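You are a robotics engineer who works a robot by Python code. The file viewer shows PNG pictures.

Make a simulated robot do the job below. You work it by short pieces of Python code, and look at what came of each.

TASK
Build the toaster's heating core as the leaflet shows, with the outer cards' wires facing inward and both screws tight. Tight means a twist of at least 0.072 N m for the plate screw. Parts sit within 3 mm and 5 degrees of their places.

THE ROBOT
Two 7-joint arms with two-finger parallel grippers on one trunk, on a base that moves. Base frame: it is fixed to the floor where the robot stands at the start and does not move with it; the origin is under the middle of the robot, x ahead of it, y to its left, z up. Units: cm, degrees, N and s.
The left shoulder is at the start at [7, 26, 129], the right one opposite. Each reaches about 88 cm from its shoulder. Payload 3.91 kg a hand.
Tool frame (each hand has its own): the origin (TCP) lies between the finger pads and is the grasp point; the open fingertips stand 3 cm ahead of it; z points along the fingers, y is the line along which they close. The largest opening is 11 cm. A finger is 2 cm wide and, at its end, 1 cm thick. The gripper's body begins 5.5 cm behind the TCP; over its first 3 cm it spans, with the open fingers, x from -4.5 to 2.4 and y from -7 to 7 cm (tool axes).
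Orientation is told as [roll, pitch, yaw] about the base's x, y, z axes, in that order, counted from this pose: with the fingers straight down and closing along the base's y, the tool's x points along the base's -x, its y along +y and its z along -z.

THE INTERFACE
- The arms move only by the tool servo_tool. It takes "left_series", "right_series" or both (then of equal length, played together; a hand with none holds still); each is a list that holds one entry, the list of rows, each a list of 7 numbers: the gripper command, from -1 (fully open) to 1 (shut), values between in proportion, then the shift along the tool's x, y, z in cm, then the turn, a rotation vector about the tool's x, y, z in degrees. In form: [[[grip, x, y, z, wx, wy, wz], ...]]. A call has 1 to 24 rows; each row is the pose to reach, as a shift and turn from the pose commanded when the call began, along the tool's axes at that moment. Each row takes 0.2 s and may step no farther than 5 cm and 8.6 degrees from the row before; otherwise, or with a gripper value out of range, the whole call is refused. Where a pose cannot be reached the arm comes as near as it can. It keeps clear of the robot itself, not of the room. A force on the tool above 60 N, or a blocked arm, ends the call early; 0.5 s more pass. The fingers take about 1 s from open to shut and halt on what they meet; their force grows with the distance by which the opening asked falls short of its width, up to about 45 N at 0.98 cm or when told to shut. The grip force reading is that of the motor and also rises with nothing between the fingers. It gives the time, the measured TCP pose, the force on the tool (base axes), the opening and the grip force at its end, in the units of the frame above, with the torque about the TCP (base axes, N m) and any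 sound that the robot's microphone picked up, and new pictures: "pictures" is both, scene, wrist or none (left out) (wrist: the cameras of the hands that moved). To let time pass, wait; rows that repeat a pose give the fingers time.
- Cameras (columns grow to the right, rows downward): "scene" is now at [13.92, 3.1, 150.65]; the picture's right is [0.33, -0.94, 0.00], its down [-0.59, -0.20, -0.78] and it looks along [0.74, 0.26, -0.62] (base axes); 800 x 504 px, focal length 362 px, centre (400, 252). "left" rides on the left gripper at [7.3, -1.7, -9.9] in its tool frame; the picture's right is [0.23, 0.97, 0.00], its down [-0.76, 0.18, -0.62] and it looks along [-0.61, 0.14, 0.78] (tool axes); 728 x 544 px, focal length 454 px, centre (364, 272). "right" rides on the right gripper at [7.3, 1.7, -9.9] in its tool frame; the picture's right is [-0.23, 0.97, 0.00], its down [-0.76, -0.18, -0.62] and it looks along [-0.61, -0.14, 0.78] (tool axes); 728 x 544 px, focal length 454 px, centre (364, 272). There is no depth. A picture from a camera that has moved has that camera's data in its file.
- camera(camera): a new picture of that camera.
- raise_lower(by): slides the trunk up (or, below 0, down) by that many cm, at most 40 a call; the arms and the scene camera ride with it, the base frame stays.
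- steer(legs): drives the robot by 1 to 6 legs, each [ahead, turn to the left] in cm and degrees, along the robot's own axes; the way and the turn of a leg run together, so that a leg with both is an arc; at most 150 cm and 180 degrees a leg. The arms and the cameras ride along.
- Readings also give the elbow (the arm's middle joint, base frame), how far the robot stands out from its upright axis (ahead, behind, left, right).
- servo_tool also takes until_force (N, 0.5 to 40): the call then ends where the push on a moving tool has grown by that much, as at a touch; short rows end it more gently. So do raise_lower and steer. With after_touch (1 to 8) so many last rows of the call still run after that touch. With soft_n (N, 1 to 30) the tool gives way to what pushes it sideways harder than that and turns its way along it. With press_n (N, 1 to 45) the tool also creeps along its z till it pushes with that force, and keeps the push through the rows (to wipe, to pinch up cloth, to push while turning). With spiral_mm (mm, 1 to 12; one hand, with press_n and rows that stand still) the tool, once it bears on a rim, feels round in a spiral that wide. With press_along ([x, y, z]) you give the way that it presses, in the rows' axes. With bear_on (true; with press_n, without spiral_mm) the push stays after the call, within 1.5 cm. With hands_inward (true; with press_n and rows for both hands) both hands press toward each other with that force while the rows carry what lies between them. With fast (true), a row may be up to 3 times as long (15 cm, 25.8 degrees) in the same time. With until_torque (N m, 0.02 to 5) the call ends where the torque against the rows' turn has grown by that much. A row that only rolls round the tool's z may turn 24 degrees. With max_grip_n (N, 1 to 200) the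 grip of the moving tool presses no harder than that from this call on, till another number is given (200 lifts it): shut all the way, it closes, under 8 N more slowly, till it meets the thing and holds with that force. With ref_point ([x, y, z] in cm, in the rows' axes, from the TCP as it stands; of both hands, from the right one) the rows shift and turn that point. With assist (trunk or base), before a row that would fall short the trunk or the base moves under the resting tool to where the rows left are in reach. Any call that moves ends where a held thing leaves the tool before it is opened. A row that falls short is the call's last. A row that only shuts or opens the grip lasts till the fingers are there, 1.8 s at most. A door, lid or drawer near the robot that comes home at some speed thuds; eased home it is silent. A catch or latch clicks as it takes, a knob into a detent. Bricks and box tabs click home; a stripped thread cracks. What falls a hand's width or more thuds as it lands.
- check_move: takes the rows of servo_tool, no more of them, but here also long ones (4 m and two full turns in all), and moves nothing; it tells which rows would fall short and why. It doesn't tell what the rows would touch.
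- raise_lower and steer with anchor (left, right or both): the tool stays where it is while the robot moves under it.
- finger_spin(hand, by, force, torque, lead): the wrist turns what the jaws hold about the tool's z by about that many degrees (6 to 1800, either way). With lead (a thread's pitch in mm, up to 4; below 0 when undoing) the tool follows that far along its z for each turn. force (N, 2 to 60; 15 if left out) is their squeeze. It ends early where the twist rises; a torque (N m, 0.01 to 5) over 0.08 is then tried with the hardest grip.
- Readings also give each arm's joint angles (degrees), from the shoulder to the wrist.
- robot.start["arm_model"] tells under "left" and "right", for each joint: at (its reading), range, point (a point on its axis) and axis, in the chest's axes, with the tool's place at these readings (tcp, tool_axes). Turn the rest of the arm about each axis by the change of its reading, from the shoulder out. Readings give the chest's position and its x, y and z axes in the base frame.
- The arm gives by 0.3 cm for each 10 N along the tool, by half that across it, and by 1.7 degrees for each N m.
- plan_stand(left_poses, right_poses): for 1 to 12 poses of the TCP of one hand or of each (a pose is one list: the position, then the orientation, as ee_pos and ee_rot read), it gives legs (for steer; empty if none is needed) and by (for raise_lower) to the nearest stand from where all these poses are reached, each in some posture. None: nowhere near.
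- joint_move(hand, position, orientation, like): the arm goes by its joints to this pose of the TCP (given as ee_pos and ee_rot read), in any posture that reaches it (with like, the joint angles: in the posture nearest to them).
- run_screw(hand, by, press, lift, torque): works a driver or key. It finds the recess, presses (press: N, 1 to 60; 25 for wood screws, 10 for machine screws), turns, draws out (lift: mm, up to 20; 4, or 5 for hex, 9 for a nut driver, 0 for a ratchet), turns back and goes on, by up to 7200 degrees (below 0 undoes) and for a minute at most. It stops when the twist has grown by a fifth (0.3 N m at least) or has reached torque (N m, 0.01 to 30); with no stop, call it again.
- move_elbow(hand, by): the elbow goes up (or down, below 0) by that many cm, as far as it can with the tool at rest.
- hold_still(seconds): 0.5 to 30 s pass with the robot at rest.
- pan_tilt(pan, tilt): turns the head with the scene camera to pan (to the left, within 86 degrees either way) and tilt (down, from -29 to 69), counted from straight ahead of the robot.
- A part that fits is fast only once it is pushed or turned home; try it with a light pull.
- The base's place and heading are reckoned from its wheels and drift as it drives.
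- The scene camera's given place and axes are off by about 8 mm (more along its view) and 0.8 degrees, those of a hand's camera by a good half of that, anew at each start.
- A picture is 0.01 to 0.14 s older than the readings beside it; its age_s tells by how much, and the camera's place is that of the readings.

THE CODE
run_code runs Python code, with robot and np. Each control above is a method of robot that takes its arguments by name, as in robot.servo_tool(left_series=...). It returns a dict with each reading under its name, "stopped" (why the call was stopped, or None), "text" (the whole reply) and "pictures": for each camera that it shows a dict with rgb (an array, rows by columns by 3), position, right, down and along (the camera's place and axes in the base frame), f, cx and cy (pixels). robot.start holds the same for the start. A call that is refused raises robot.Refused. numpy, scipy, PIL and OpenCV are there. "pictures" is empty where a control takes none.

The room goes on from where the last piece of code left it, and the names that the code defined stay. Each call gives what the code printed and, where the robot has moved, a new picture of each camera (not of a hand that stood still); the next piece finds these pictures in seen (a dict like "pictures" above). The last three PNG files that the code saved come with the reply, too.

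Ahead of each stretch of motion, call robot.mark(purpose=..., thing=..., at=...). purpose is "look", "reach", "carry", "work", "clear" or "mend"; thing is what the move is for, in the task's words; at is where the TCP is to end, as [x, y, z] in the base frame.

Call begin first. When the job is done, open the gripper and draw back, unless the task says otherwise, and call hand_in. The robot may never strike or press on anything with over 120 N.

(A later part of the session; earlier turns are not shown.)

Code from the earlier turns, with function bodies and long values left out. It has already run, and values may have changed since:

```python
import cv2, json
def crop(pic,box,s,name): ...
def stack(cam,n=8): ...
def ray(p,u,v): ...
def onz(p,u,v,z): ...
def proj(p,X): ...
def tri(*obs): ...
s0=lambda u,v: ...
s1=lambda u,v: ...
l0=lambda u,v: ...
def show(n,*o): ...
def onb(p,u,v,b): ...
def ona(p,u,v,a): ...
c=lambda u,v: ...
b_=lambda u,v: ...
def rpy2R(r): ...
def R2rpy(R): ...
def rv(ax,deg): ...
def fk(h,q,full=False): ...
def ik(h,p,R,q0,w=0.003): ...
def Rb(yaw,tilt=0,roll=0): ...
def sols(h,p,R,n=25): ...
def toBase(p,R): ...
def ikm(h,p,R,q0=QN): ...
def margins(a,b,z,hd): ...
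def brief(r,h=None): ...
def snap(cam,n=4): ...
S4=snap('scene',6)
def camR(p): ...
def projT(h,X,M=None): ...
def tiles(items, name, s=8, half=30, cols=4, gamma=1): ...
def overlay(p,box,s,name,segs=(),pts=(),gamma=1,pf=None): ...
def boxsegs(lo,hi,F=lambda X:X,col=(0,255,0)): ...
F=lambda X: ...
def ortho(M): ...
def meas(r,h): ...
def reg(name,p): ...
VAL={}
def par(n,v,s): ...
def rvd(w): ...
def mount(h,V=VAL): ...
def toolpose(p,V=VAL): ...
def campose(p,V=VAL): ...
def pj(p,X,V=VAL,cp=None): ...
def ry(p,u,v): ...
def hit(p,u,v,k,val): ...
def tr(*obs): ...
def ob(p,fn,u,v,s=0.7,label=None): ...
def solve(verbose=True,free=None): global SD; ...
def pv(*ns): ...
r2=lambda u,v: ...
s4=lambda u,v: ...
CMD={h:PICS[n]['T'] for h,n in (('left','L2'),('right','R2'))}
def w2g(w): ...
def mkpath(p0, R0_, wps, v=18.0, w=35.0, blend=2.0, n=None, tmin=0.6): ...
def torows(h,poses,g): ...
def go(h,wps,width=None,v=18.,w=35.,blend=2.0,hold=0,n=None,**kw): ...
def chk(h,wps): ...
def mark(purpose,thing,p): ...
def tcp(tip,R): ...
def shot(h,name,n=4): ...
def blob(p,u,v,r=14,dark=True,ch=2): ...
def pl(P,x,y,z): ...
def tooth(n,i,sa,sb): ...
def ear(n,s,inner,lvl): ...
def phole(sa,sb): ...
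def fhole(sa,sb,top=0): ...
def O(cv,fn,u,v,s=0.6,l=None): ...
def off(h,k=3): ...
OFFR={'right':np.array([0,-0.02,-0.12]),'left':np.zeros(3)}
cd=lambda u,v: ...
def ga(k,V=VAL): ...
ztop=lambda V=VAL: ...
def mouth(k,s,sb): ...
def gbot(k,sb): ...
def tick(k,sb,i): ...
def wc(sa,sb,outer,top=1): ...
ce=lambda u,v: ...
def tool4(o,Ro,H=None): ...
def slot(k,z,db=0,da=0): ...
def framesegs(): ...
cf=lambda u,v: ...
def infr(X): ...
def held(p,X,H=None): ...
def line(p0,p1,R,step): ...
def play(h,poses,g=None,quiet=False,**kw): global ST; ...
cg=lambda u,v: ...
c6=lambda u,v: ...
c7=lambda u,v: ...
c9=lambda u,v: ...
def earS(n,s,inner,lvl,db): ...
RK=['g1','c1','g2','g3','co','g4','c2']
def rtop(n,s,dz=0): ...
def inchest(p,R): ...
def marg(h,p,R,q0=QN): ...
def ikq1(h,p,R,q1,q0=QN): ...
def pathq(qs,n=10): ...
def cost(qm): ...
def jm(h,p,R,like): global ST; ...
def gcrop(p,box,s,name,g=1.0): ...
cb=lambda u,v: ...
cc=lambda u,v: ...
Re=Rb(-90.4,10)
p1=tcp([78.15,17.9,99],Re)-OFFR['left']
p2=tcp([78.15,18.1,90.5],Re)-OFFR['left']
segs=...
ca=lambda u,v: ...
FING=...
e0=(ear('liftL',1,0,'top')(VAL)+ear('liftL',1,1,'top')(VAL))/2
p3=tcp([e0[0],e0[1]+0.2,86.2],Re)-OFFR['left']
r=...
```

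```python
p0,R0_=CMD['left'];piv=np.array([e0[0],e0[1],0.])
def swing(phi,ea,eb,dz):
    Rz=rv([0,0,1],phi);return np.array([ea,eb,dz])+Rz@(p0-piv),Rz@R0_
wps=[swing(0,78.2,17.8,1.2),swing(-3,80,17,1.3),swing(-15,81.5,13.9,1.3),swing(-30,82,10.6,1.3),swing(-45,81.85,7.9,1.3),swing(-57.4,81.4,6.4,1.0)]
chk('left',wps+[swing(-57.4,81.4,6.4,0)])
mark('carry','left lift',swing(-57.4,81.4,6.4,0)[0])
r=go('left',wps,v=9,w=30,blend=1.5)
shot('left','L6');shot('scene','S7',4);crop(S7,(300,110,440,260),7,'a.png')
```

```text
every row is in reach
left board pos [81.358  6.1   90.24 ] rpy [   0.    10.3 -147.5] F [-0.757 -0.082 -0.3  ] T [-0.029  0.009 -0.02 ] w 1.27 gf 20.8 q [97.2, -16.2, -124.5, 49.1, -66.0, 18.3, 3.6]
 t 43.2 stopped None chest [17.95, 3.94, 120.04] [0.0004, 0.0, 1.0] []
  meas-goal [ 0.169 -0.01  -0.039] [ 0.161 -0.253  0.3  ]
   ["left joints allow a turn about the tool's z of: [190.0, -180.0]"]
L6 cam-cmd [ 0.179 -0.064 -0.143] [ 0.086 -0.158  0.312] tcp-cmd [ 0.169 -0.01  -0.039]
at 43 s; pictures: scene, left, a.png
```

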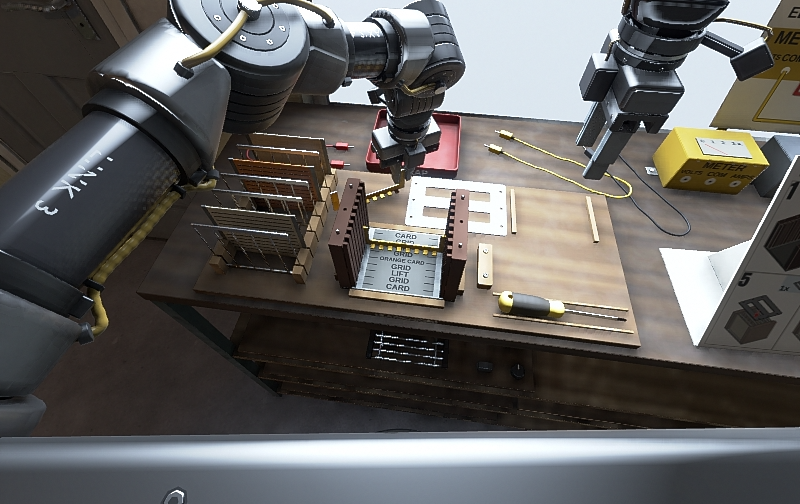

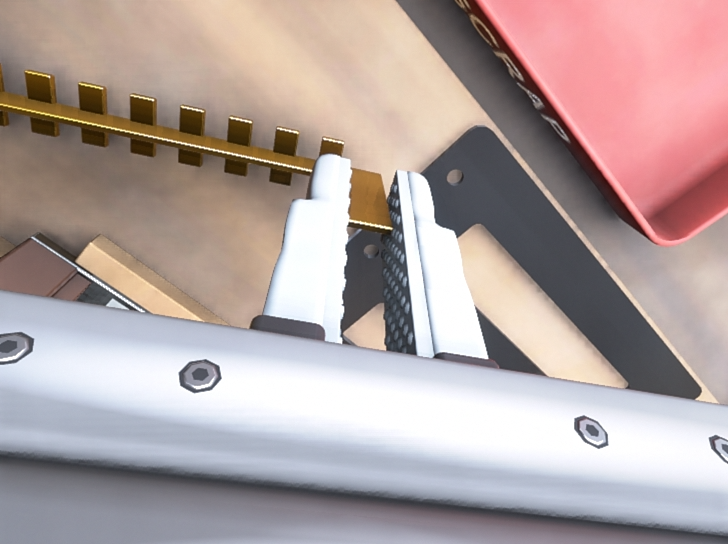

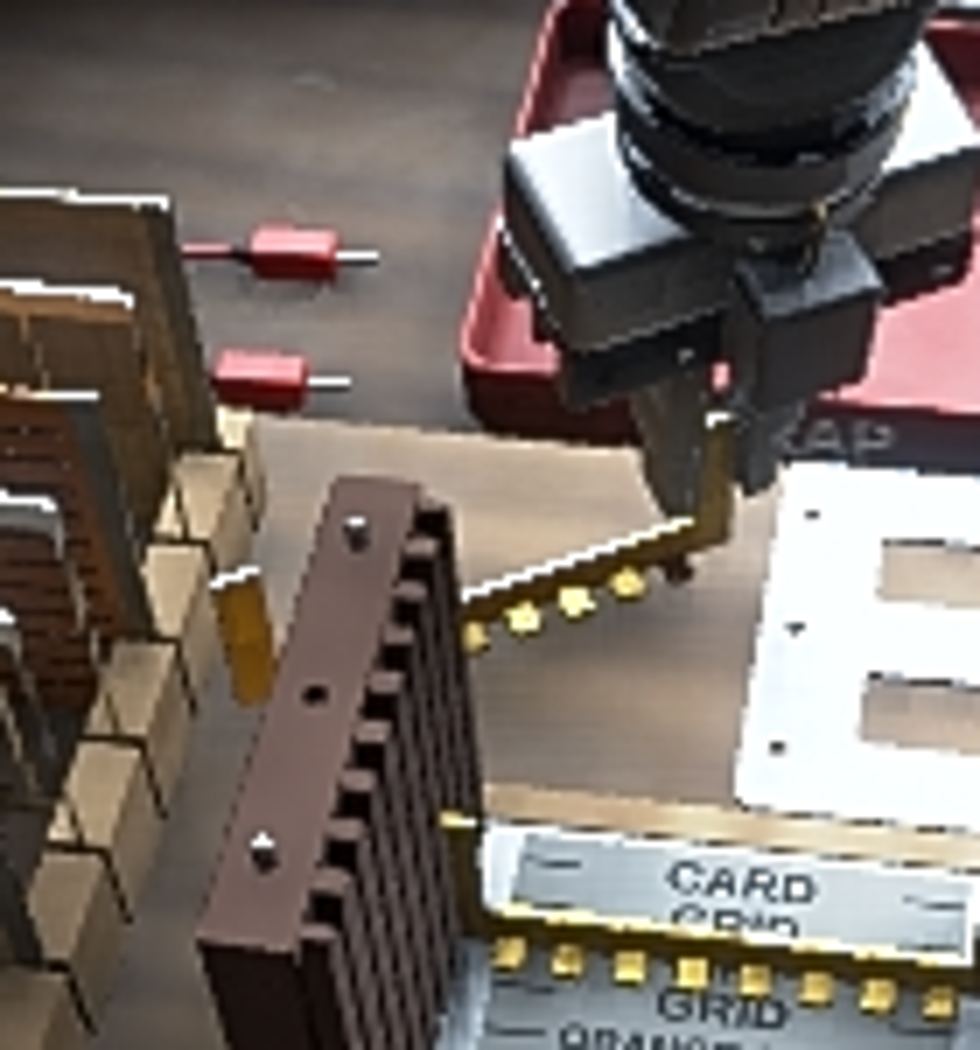

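```python
pd,Rd=swing(-57.4,81.4,6.4,-0.03)
r=go('left',[(pd,Rd)],v=3)
r=play('left',[(pd,Rd)],g=w2g(2.8),quiet=True)
shot('left','L7')
t,R=toolpose(L7);t5,R5_=toolpose(L5)
c0=np.array([VAL['liftL'][0],VAL['liftL'][1],VAL['zb'][0]]);cn=t+R@R5_.T@(c0-t5);print(cn)
Rg=Rb(-58.0,8);ph=tcp([cn[0],cn[1],88.0],Rg)-[0.1,-0.08,-0.06]
mark('reach','left lift',ph)
go('left',[(pd+[0,0,4.2],Rd),(ph+[0.8,-1.2,2.5],Rb(-75,8.5)),(ph,Rg)],v=10,w=38,blend=1.5,hold=1)
shot('left','L8');crop(L8,(250,0,480,330),4,'a.png')
```

```text
left board pos [81.358  6.1   89.17 ] rpy [   0.    10.4 -148. ] F [-0.141  0.566  1.2  ] T [ 0.012  0.007 -0.01 ] w 1.27 gf 21.2 q [96.2, -16.3, -125.0, 48.6, -65.3, 17.9, 3.3]
 t 44.3 stopped None chest [17.92, 3.93, 120.05] [0.0001, -0.0001, 1.0] []
  meas-goal [ 0.169 -0.01  -0.079] [ 0.213 -0.339 -0.2  ]
   ["left joints allow a turn about the tool's z of: [190.0, -190.0]"]
L7 cam-cmd [-0.137 -0.119 -0.169] [ 0.158  0.292 -0.124] tcp-cmd [-0.13  -0.065 -0.109]
[77.648 12.293 83.619]
left board pos [77.777 12.036 91.11 ] rpy [  0.2   8.  -58. ] F [ 1.589 -0.277 -0.3  ] T [-0.019  0.006  0.01 ] w 2.77 gf 0.0 q [97.6, -11.3, -122.9, 49.0, -76.5, 26.9, 83.5]
 t 48.7 stopped None chest [18.01, 4.03, 119.97] [0.0002, -0.0001, 1.0] []
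  meas-goal [0.008 0.017 0.079] [ 0.105 -0.168 -0.028]
   ["left joints allow a turn about the tool's z of: [270.0, -90.0]"]
L8 cam-cmd [-0.105  0.002 -0.142] [ 0.173 -0.137 -0.007] tcp-cmd [0.008 0.017 0.079]
at 49 s; pictures: scene, left, a.png
```

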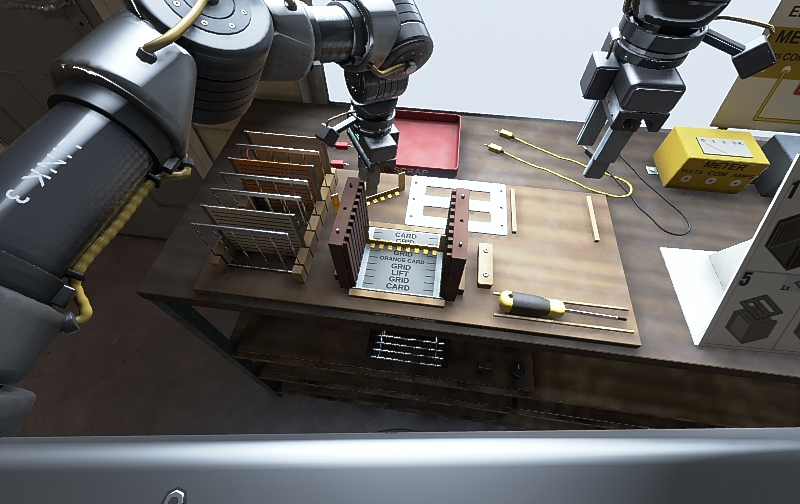

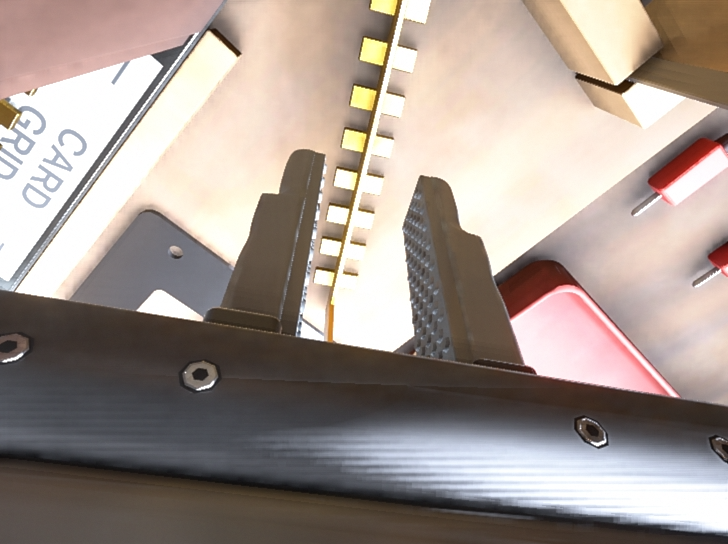

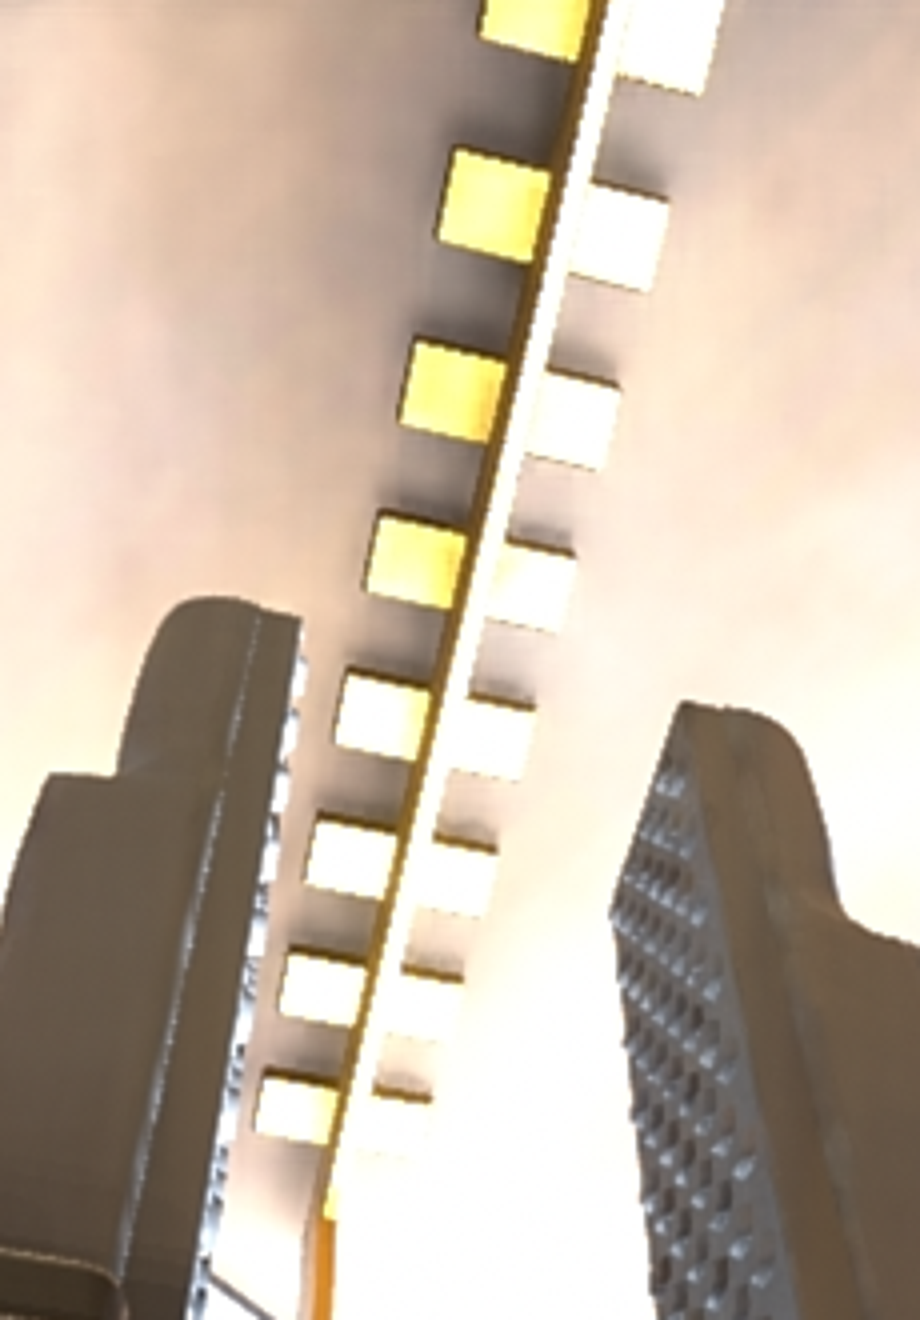

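```python
par('liftL2',[cn[0],cn[1],-58],[1,1,3])
ca=lambda u,v:(L8,250+u/4,v/4)
for i,sa,sb,u,v in [(0,1,-1,478,38),(0,1,1,698,95),(1,-1,-1,456,150),(1,1,-1,436,240),(1,-1,1,669,202),(1,1,1,650,292),(2,-1,-1,416,342),(2,1,-1,398,422),(2,-1,1,620,390),(2,1,1,602,471),(3,1,-1,364,590),(3,1,1,557,633),(4,1,-1,334,742),(4,1,1,519,780),(5,1,-1,305,882),(6,1,-1,278,1014),(7,1,-1,254,1133),(7,-1,1,431,1104)]: O(ca,tooth('liftL2',i,sa,sb),u,v,0.6)
def blobc(p,u,v,r=14):
    # hole by colour distance from the surround
    u0,v0=int(u-r),int(v-r);a=p['rgb'][v0:v0+2*r+1,u0:u0+2*r+1].astype(float)
    bg=np.median(np.concatenate([a[0],a[-1],a[:,0],a[:,-1]]),0);d=np.linalg.norm(a-bg,axis=2);m=(d>0.3*np.percentile(d,92)).astype(np.uint8)
    cs,_=cv2.findContours(m,cv2.RETR_EXTERNAL,cv2.CHAIN_APPROX_NONE);c=max(cs,key=cv2.contourArea);hull=np.zeros_like(m);cv2.fillConvexPoly(hull,cv2.convexHull(c),1)
    yy,xx=np.nonzero(hull);return (u0+.5+xx.mean(),v0+.5+yy.mean()),len(xx)
c_,a_=blobc(L8,176,252,13);print(c_,a_);ob(L8,phole(-1,1),*c_,0.8,'ph')
c_,a_=blobc(L6,455,177,14);print(c_,a_);ob(L6,phole(1,1),*c_,0.8,'ph')
ob(L8,tick(4,1,0),112.5,84,1.0,'tick')
solve();pv('dleft','liftL2','eL8','eL6','zb')
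P_=VAL['liftL2'];o_=toolpose(L8)[0]-CMD['left'][0];print(o_)
Rg=Rb(P_[2],8);pg=tcp([P_[0],P_[1],VAL['zb'][0]+0.55],Rg)-[0.0,0,-0.06]
mark('reach','left lift',pg)
r=go('left',[(pg,Rg)],width=1.6,v=5)
shot('left','L9')
segs=[(tooth('liftL2',i,1,-1)(VAL),tooth('liftL2',i,1,1)(VAL)) for i in range(8)]+[(ear('liftL2',-1,1,'web')(VAL),ear('liftL2',1,1,'web')(VAL))]
overlay(L9,(270,0,480,260),5,'a.png',segs,pf=lambda X:pj(L9,X),gamma=1.3)
```

```text
(np.float64(175.60967741935485), np.float64(252.38387096774193)) 155
(np.float64(455.2281105990783), np.float64(177.4078341013825)) 217
cost 203.9 dof 578
dleft [-0.039  0.167  0.401 -0.627 -0.177 -0.077] +- [0.03 0.05 0.06 0.11 0.11 0.09]
liftL2 [ 77.915  12.109 -58.003] +- [0.03 0.04 0.14]
eL8 [ 0.094  0.014  0.044  0.006 -0.015  0.01 ] +- [0.03 0.04 0.04 0.06 0.06 0.06]
eL6 [-0.069  0.052 -0.017  0.006  0.008 -0.001] +- [0.04 0.04 0.06 0.06 0.06 0.06]
zb [83.716] +- [0.09]
[0.046 0.024 0.013]
left board pos [78.13  11.719 87.25 ] rpy [ -0.    8.2 -57.9] F [ 0.773 -0.55   0.1  ] T [-0.032 -0.001  0.02 ] w 1.57 gf 0.0 q [93.2, -14.0, -127.6, 43.4, -73.0, 28.5, 82.7]
 t 50.9 stopped None chest [17.96, 4.08, 120.1] [0.0002, 0.0, 1.0] []
  meas-goal [-0.006 -0.036 -0.046] [0.17  0.106 0.103]
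   ["left joints allow a turn about the tool's z of: [270.0, -100.0]"]
L9 cam-cmd [-0.033 -0.122 -0.168] [ 0.204  0.098 -0.059] tcp-cmd [-0.006 -0.036 -0.046]
at 51 s; pictures: scene, left, a.png
```

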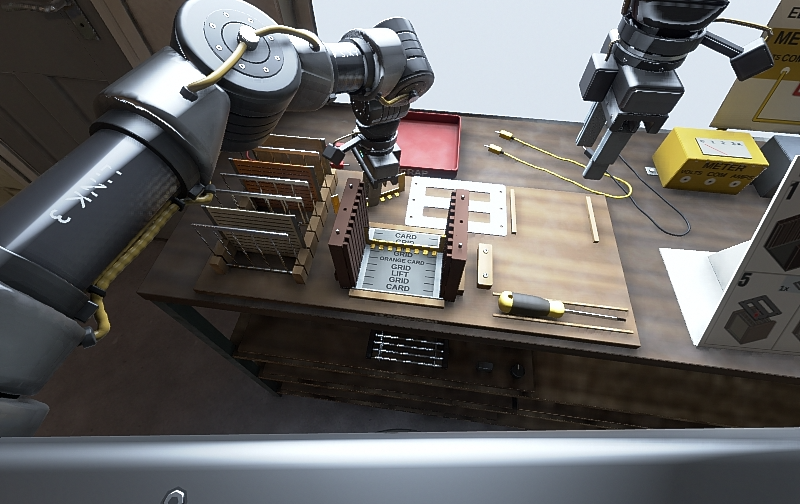

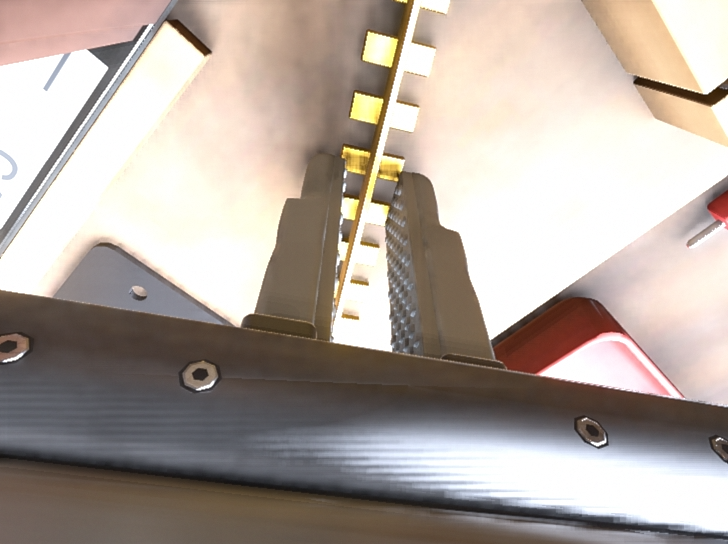

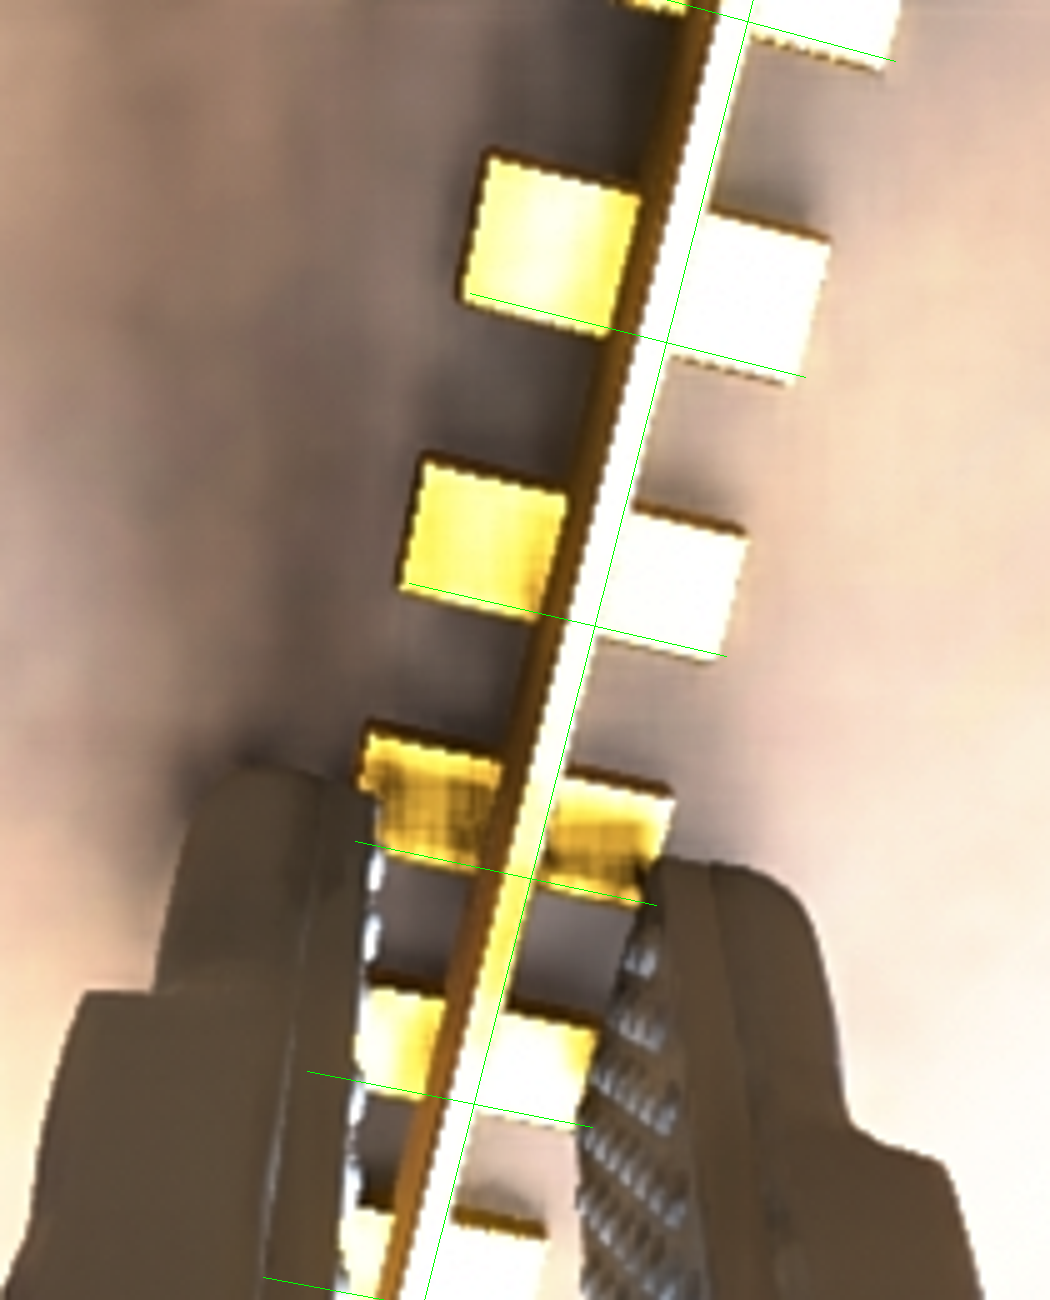

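```python
ca=lambda u,v:(L9,270+u/5,v/5)
for i,sa,sb,u,v in [(0,1,1,883,70),(1,-1,-1,489,157),(1,1,-1,462,301),(1,-1,1,830,243),(1,1,1,794,386),(2,-1,-1,426,461),(2,1,-1,400,590),(2,-1,1,749,541),(2,1,1,719,663),(3,-1,-1,369,735),(3,-1,1,675,801)]: O(ca,tooth('liftL2',i,sa,sb),u,v,0.6)
c_,a_=blobc(L9,138,293,15);ob(L9,phole(-1,1),*c_,1.0,'ph')
solve();pv('liftL2','eL9')
t,R=toolpose(L9);P_=VAL['liftL2'];Ro=rv([0,0,1],P_[2]);o=np.array([P_[0],P_[1],VAL['zb'][0]])
HELD=(R.T@(o-t),R.T@Ro);print(HELD[0],'tip',t+3*R[:,2],t-CMD['left'][0])
r=play('left',[CMD['left']],g=1.0,max_grip_n=200)
shot('left','L10')
# after the pads close, the web lies in the tool's x-z plane
HELD=(HELD[0]*[1,0,1],Rb(0,R2rpy(R)[1]).T)
OFFR['left']=np.array([0.0,-0.05,-0.06])
Ro=rv([0,0,1],-90+VAL['frame'][2])
pe,Re=tool4(slot(-2,ztop()+0.7),Ro);pe=pe-OFFR['left']
p,R=CMD['left']
mark('carry','left lift',pe)
if r['left_width']>0.05:
    go('left',[(p+[0,0,16.5],R),(pe+[0.5,0.3,2.5],Re),(pe,Re)],v=15,w=35,blend=2.5,hold=1)
    shot('left','L11');shot('scene','S8',8)
    overlay(L11,(100,0,520,400),3.2,'a.png',framesegs(),pf=lambda X:pj(L11,X))
    crop(S8,(320,160,490,310),8,'b.png')
```

```text
cost 212.2 dof 602
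liftL2 [ 77.918  12.088 -58.001] +- [0.03 0.03 0.12]
eL9 [ 0.018  0.054  0.004  0.005 -0.     0.007] +- [0.03 0.03 0.04 0.06 0.06 0.06]
[-0.082  0.005  3.498] tip [77.909 12.093 84.224] [-0.001 -0.025 -0.103]
left board pos [78.144 11.694 87.23 ] rpy [ -0.    8.2 -57.9] F [ 0.603 -0.08   0.5  ] T [-0.01   0.003  0.02 ] w 0.08 gf 44.8 q [93.1, -14.1, -127.8, 43.2, -73.0, 28.6, 82.7]
 t 51.7 stopped None chest [17.96, 4.08, 120.1] [0.0002, 0.0, 1.0] []
  meas-goal [ 0.007 -0.06  -0.066] [0.17  0.106 0.103]
   ["left joints allow a turn about the tool's z of: [270.0, -100.0]"]
L10 cam-cmd [-0.019 -0.137 -0.189] [ 0.206  0.108 -0.062] tcp-cmd [ 0.007 -0.06  -0.066]
left board pos [ 61.553   3.57  101.36 ] rpy [ -0.1   8.4 -90.2] F [0.117 0.383 0.5  ] T [-0.01   0.035 -0.04 ] w 0.08 gf 45.3 q [119.0, -8.6, -111.0, 101.0, -68.4, 25.1, 98.8]
 t 55.4 stopped None chest [17.93, 3.98, 119.88] [0.0003, -0.0001, 1.0] []
  meas-goal [ 0.081 -0.032  0.011] [0.184 0.098 0.15 ]
   ["left joints allow a turn about the tool's z of: [190.0, -70.0]"]
L11 cam-cmd [ 0.18  -0.076  0.009] [0.305 0.007 0.351] tcp-cmd [ 0.081 -0.032  0.011]
at 55 s; pictures: scene, left, a.png, b.png
```

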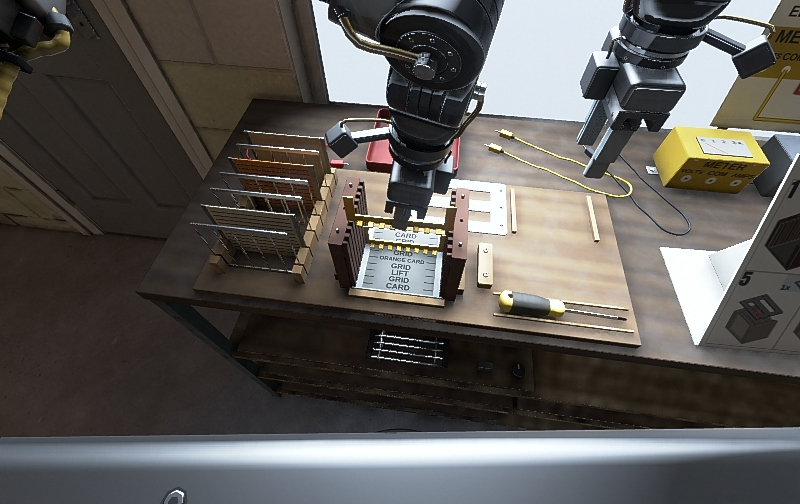

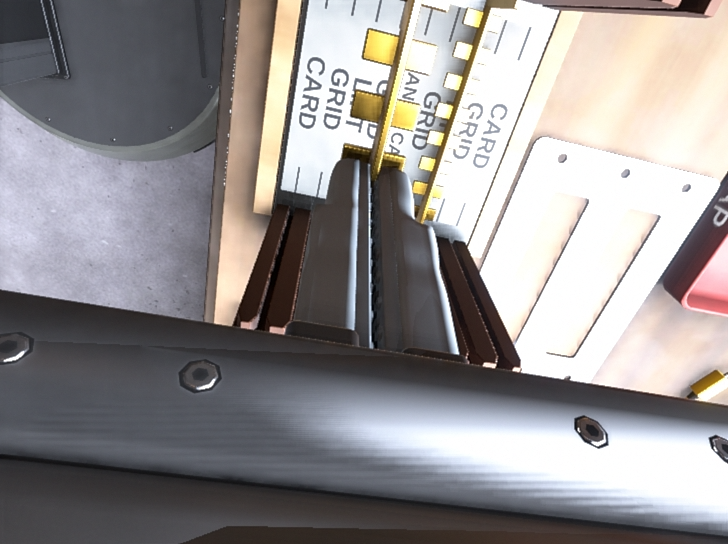

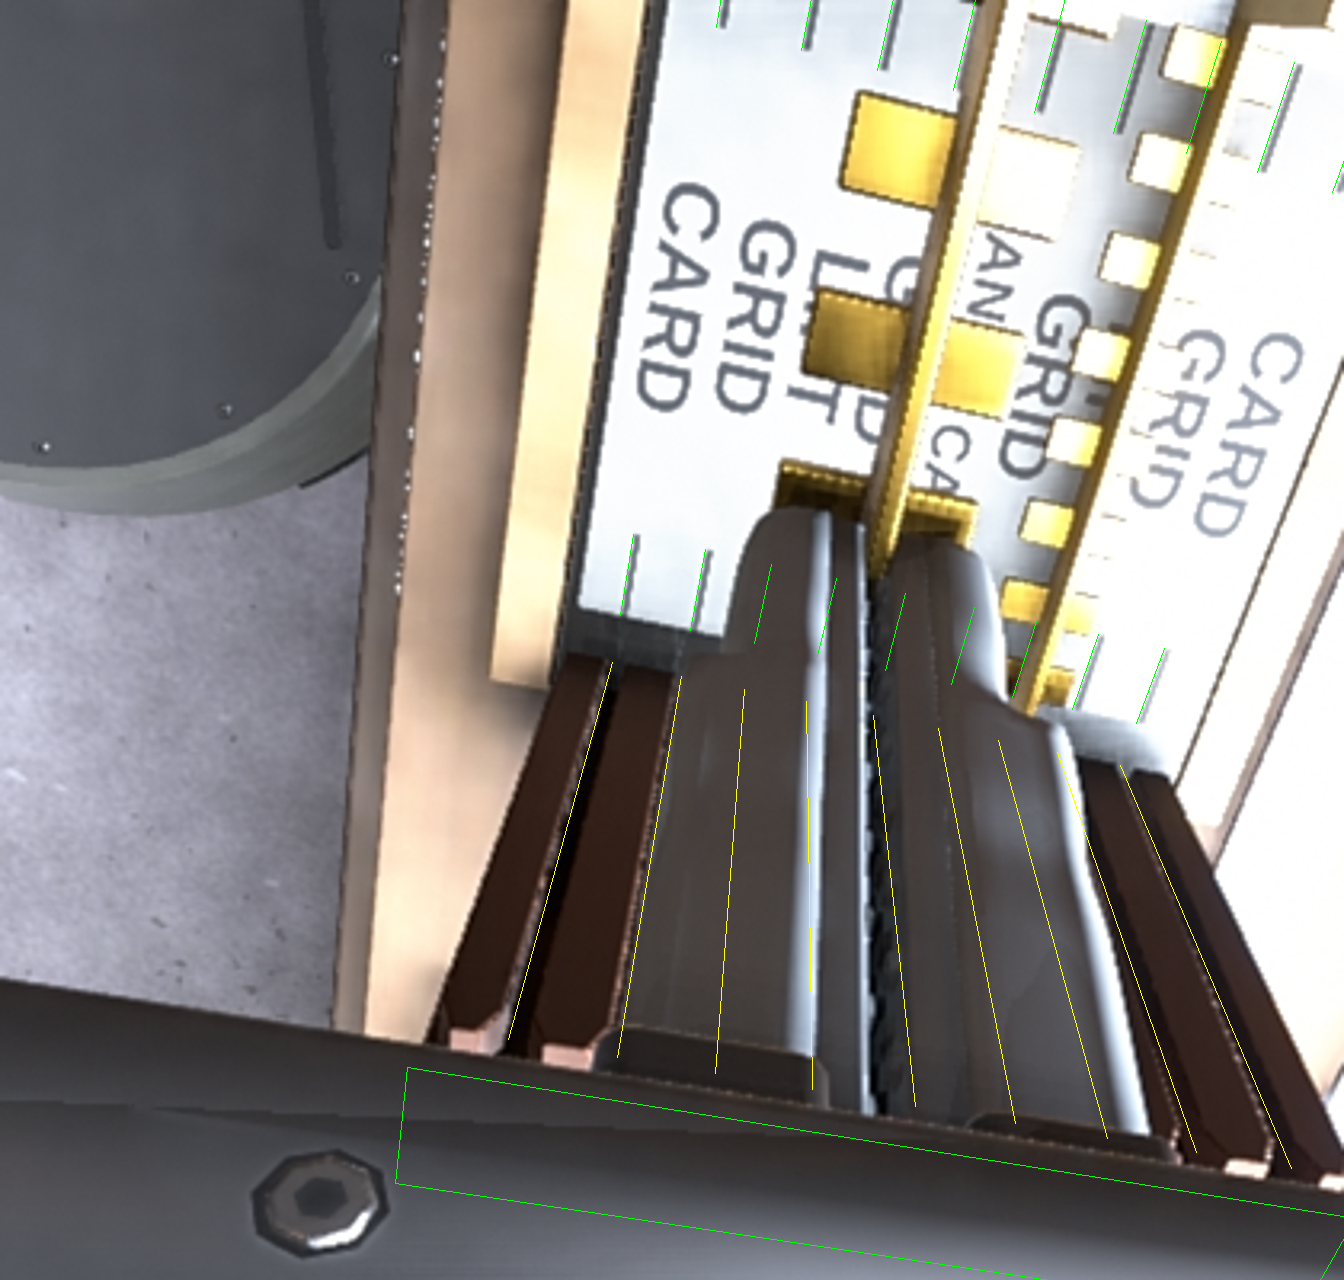

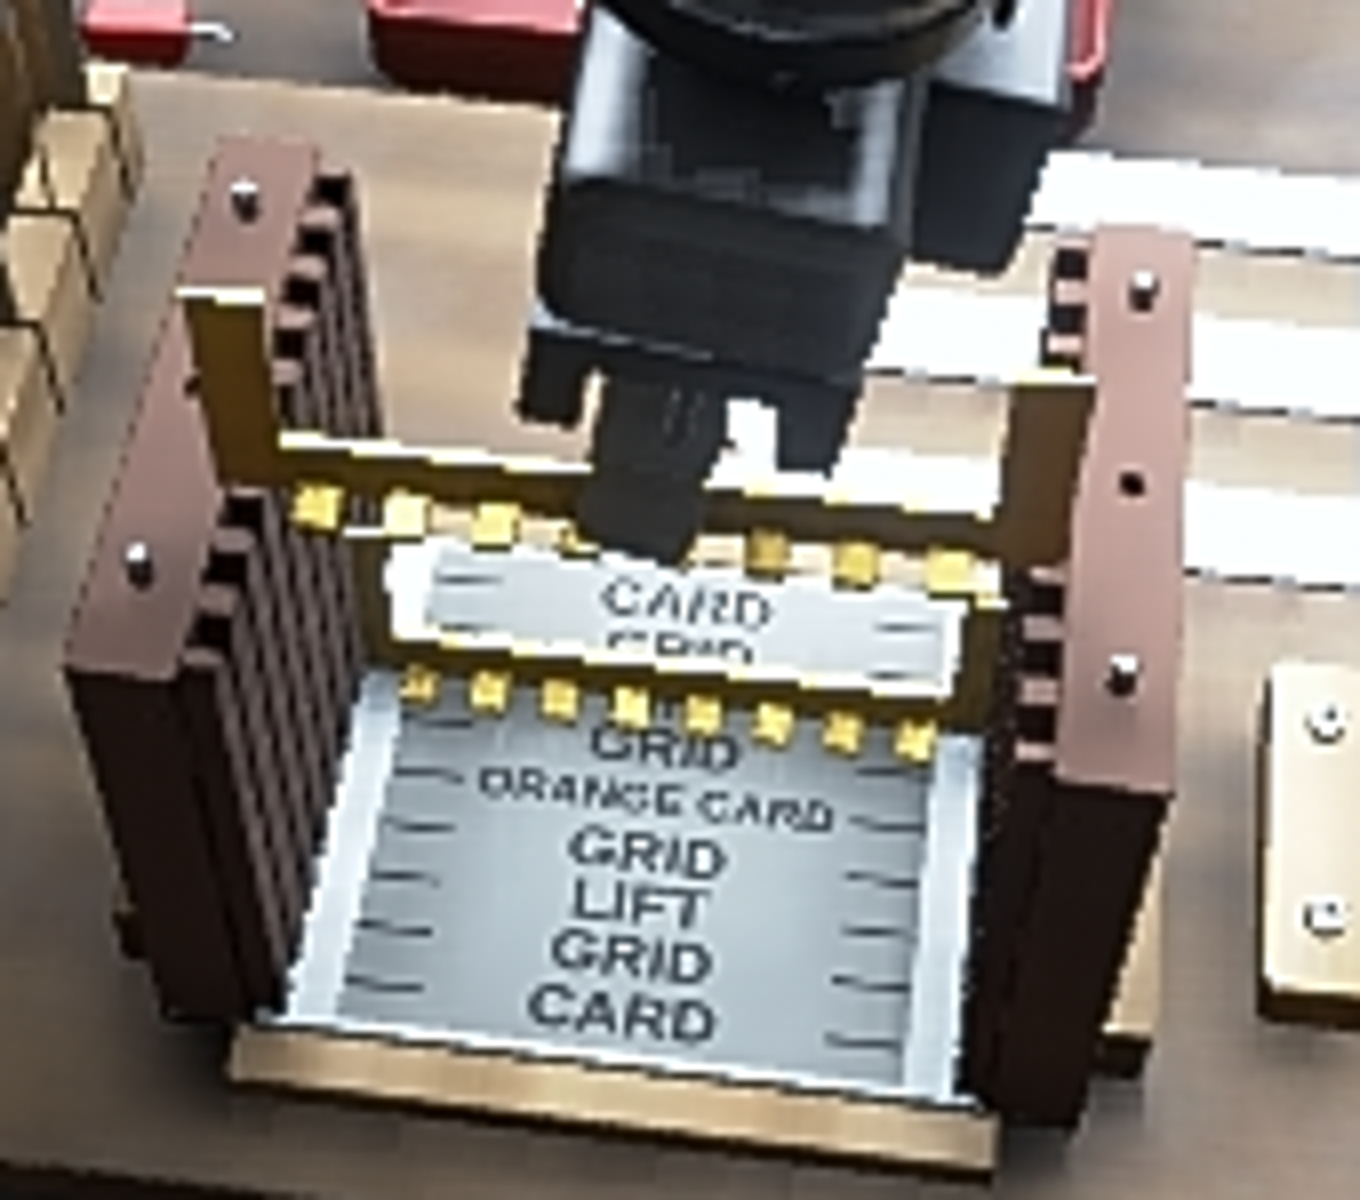

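```python
cf=lambda u,v:(L11,100+u/3.2,v/3.2)
for k,sb,i,u,v in [(-4,1,0,721,28),(-3,1,0,807,50),(-2,1,0,884,70),(0,1,0,1041,112),(1,1,0,1120,134),(3,1,0,1265,172),(3,1,1,1300,65),(-4,-1,0,637,535),(-3,-1,0,709,550),(-4,-1,1,625,616),(-3,-1,1,694,631),(4,-1,0,1166,650),(4,-1,1,1140,722)]: O(cf,tick(k,sb,i),u,v,0.5)
for k,s,u,v in [(-4,-1,481,1033),(-4,1,542,1046),(-3,-1,590,1052),(3,1,1228,1160),(4,-1,1268,1165),(4,1,1324,1176)]: O(cf,mouth(k,s,-1),u,v,0.8)
for sa,uv in ((-1,(562,158)),(0,(625,173)),(1,(686,188))):
    c_,a_=blobc(L11,*uv,8);ob(L11,phole(sa,1),*c_,0.5,'ph')
solve();pv('dleft','frame','eL11','fd','lift')
Lh=VAL['lift'][0];LF=VAL['lift']
t,R=toolpose(L9);P_=VAL['liftL2'];HELD=((R.T@(np.array([P_[0],P_[1],VAL['zb'][0]])-t))*[1,0,1],Rb(0,R2rpy(R)[1]).T)
for (i,sa,sb),(u,v) in {(1,1,-1):(841,186),(1,-1,-1):(860,94),(2,1,-1):(801,372),(2,-1,1):(1025,340),(1,-1,1):(1080,146),(3,-1,1):(980,508),(3,-1,-1):(782,465)}.items():
    print(pj(L11,held(L11,[(i-3.5)*LF[4]+sa*LF[6]/2,sb*LF[5],LF[7]]))-cf(u,v)[1:])
for s in (1,-1): print(infr(held(L11,[s*Lh,0,0])))
print(toolpose(L11)[0]-CMD['left'][0])
c8=lambda u,v:(S8,320+u/8,160+v/8)
for fn,u,v in [(fhole(0,-1),1132,484),(wc(-1,1,1),63,668),(wc(-1,1,0),173,680),(wc(-1,-1,1),1171,793),(wc(-1,-1,0),1056,779),(wc(1,-1,1),1195,236),(wc(1,1,1),220,134),(wc(1,1,0),318,146),(wc(1,-1,0),1098,226)]: print(pj(S4,fn(VAL))-c8(u,v)[1:])
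for X,(u,v) in (([-Lh,0,LF[2]],(178,290)),([Lh,0,LF[2]],(1094,379)),([-Lh+LF[1],0,LF[2]],(262,296)),([Lh-LF[1],0,LF[2]],(1014,372))): print('ear',pj(S4,held(L11,X))-c8(u,v)[1:])
```

```text
cost 230.4 dof 646
  res L3 (626, 468) [1.4 0.8]
dleft [-0.023  0.157  0.401 -0.668 -0.226 -0.143] +- [0.02 0.04 0.06 0.08 0.07 0.06]
frame [64.184  3.953 -0.358] +- [0.02 0.02 0.06]
eL11 [-0.053 -0.006 -0.016 -0.008  0.027  0.023] +- [0.03 0.03 0.03 0.06 0.05 0.05]
fd [7.648 7.022 9.689 6.588 0.108 0.952 0.428] +- [0.03 0.01 0.02 0.02 0.04 0.05 0.  ]
lift [7.546 1.324 4.873 1.275 1.607 0.981 0.741 0.135] +- [0.02 0.02 0.05 0.07 0.   0.   0.01 0.04]
[-1.102  2.163]
[-0.967  1.718]
[-0.633  1.871]
[-0.356  1.636]
[-0.934  3.334]
[-1.023  1.391]
[-0.606  1.218]
[-2.6   -7.54   0.721]
[-2.678  7.551  0.783]
[ 0.077 -0.06  -0.006]
[-0.052  0.543]
[ 0.156 -0.059]
[0.623 0.072]
[0.234 0.217]
[-0.367  0.248]
[ 0.183 -0.502]
[0.706 0.097]
[ 0.946 -0.153]
[-0.764 -0.561]
ear [1.838 0.669]
ear [1.111 1.292]
ear [1.119 0.929]
ear [0.932 1.116]
at 55 s; pictures: none, as the robot has not moved
```

```python
p,R=CMD['left'];p=p+[-0.08,-0.07,0];R=rv([0,0,1],-0.25)@R
drop=12.31+0.75
mark('carry','left lift',p-[0,0,drop])
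poses=[(p-[0,0,0.15],R)]+line(p-[0,0,0.15],p-[0,0,1.6],R,0.25)+line(p-[0,0,1.6],p-[0,0,drop-0.6],R,0.95)+line(p-[0,0,drop-0.6],p-[0,0,drop+0.2],R,0.21)
print(len(poses),drop)
r=play('left',poses,until_force=3)
shot('left','L12');print(infr(held(L12,[0,0,0])))
```

```text
23 13.06
left board pos [61.352  3.527 88.75 ] rpy [ -0.1   8.4 -90.5] F [-0.175 -0.574  0.   ] T [-0.01   0.035  0.02 ] w 0.08 gf 45.4 q [104.8, -12.7, -120.5, 97.6, -63.2, 11.7, 99.3]
 t 62.1 stopped stopped in row 22 (left hand): the force on the tool changed by as much as was asked; the commanded pose now lies on the row's line, as far along as the tool got chest [17.92, 3.98, 119.93] [0.0002, -0.0001, 1.0] []
  meas-goal [-0.041 -0.005  0.661] [0.185 0.097 0.1  ]
   ["left joints allow a turn about the tool's z of: [150.0, -70.0]"]
L12 cam-cmd [ 0.052 -0.141 -0.084] [ 0.167  0.187 -0.011] tcp-cmd [-0.041 -0.005 -0.06 ]
[ -2.79   -0.082 -11.853]
at 62 s; pictures: scene, left
```

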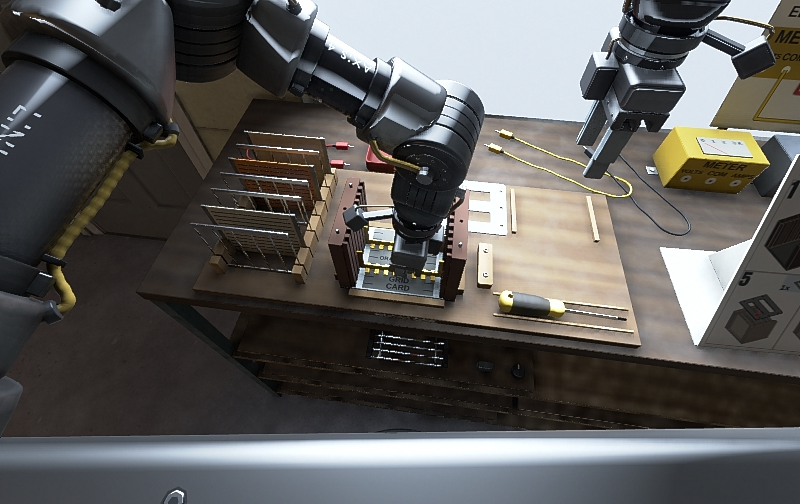

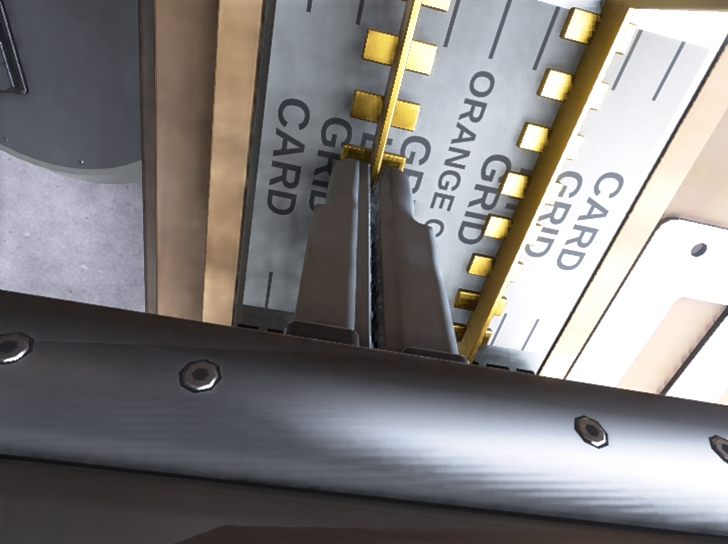

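```python
overlay(L12,(240,0,690,380),3.2,'a.png',framesegs(),pf=lambda X:pj(L12,X))
shot('scene','S9',8);crop(S9,(320,180,490,320),8,'b.png')
```

```text
at 62 s; pictures: a.png, b.png
```

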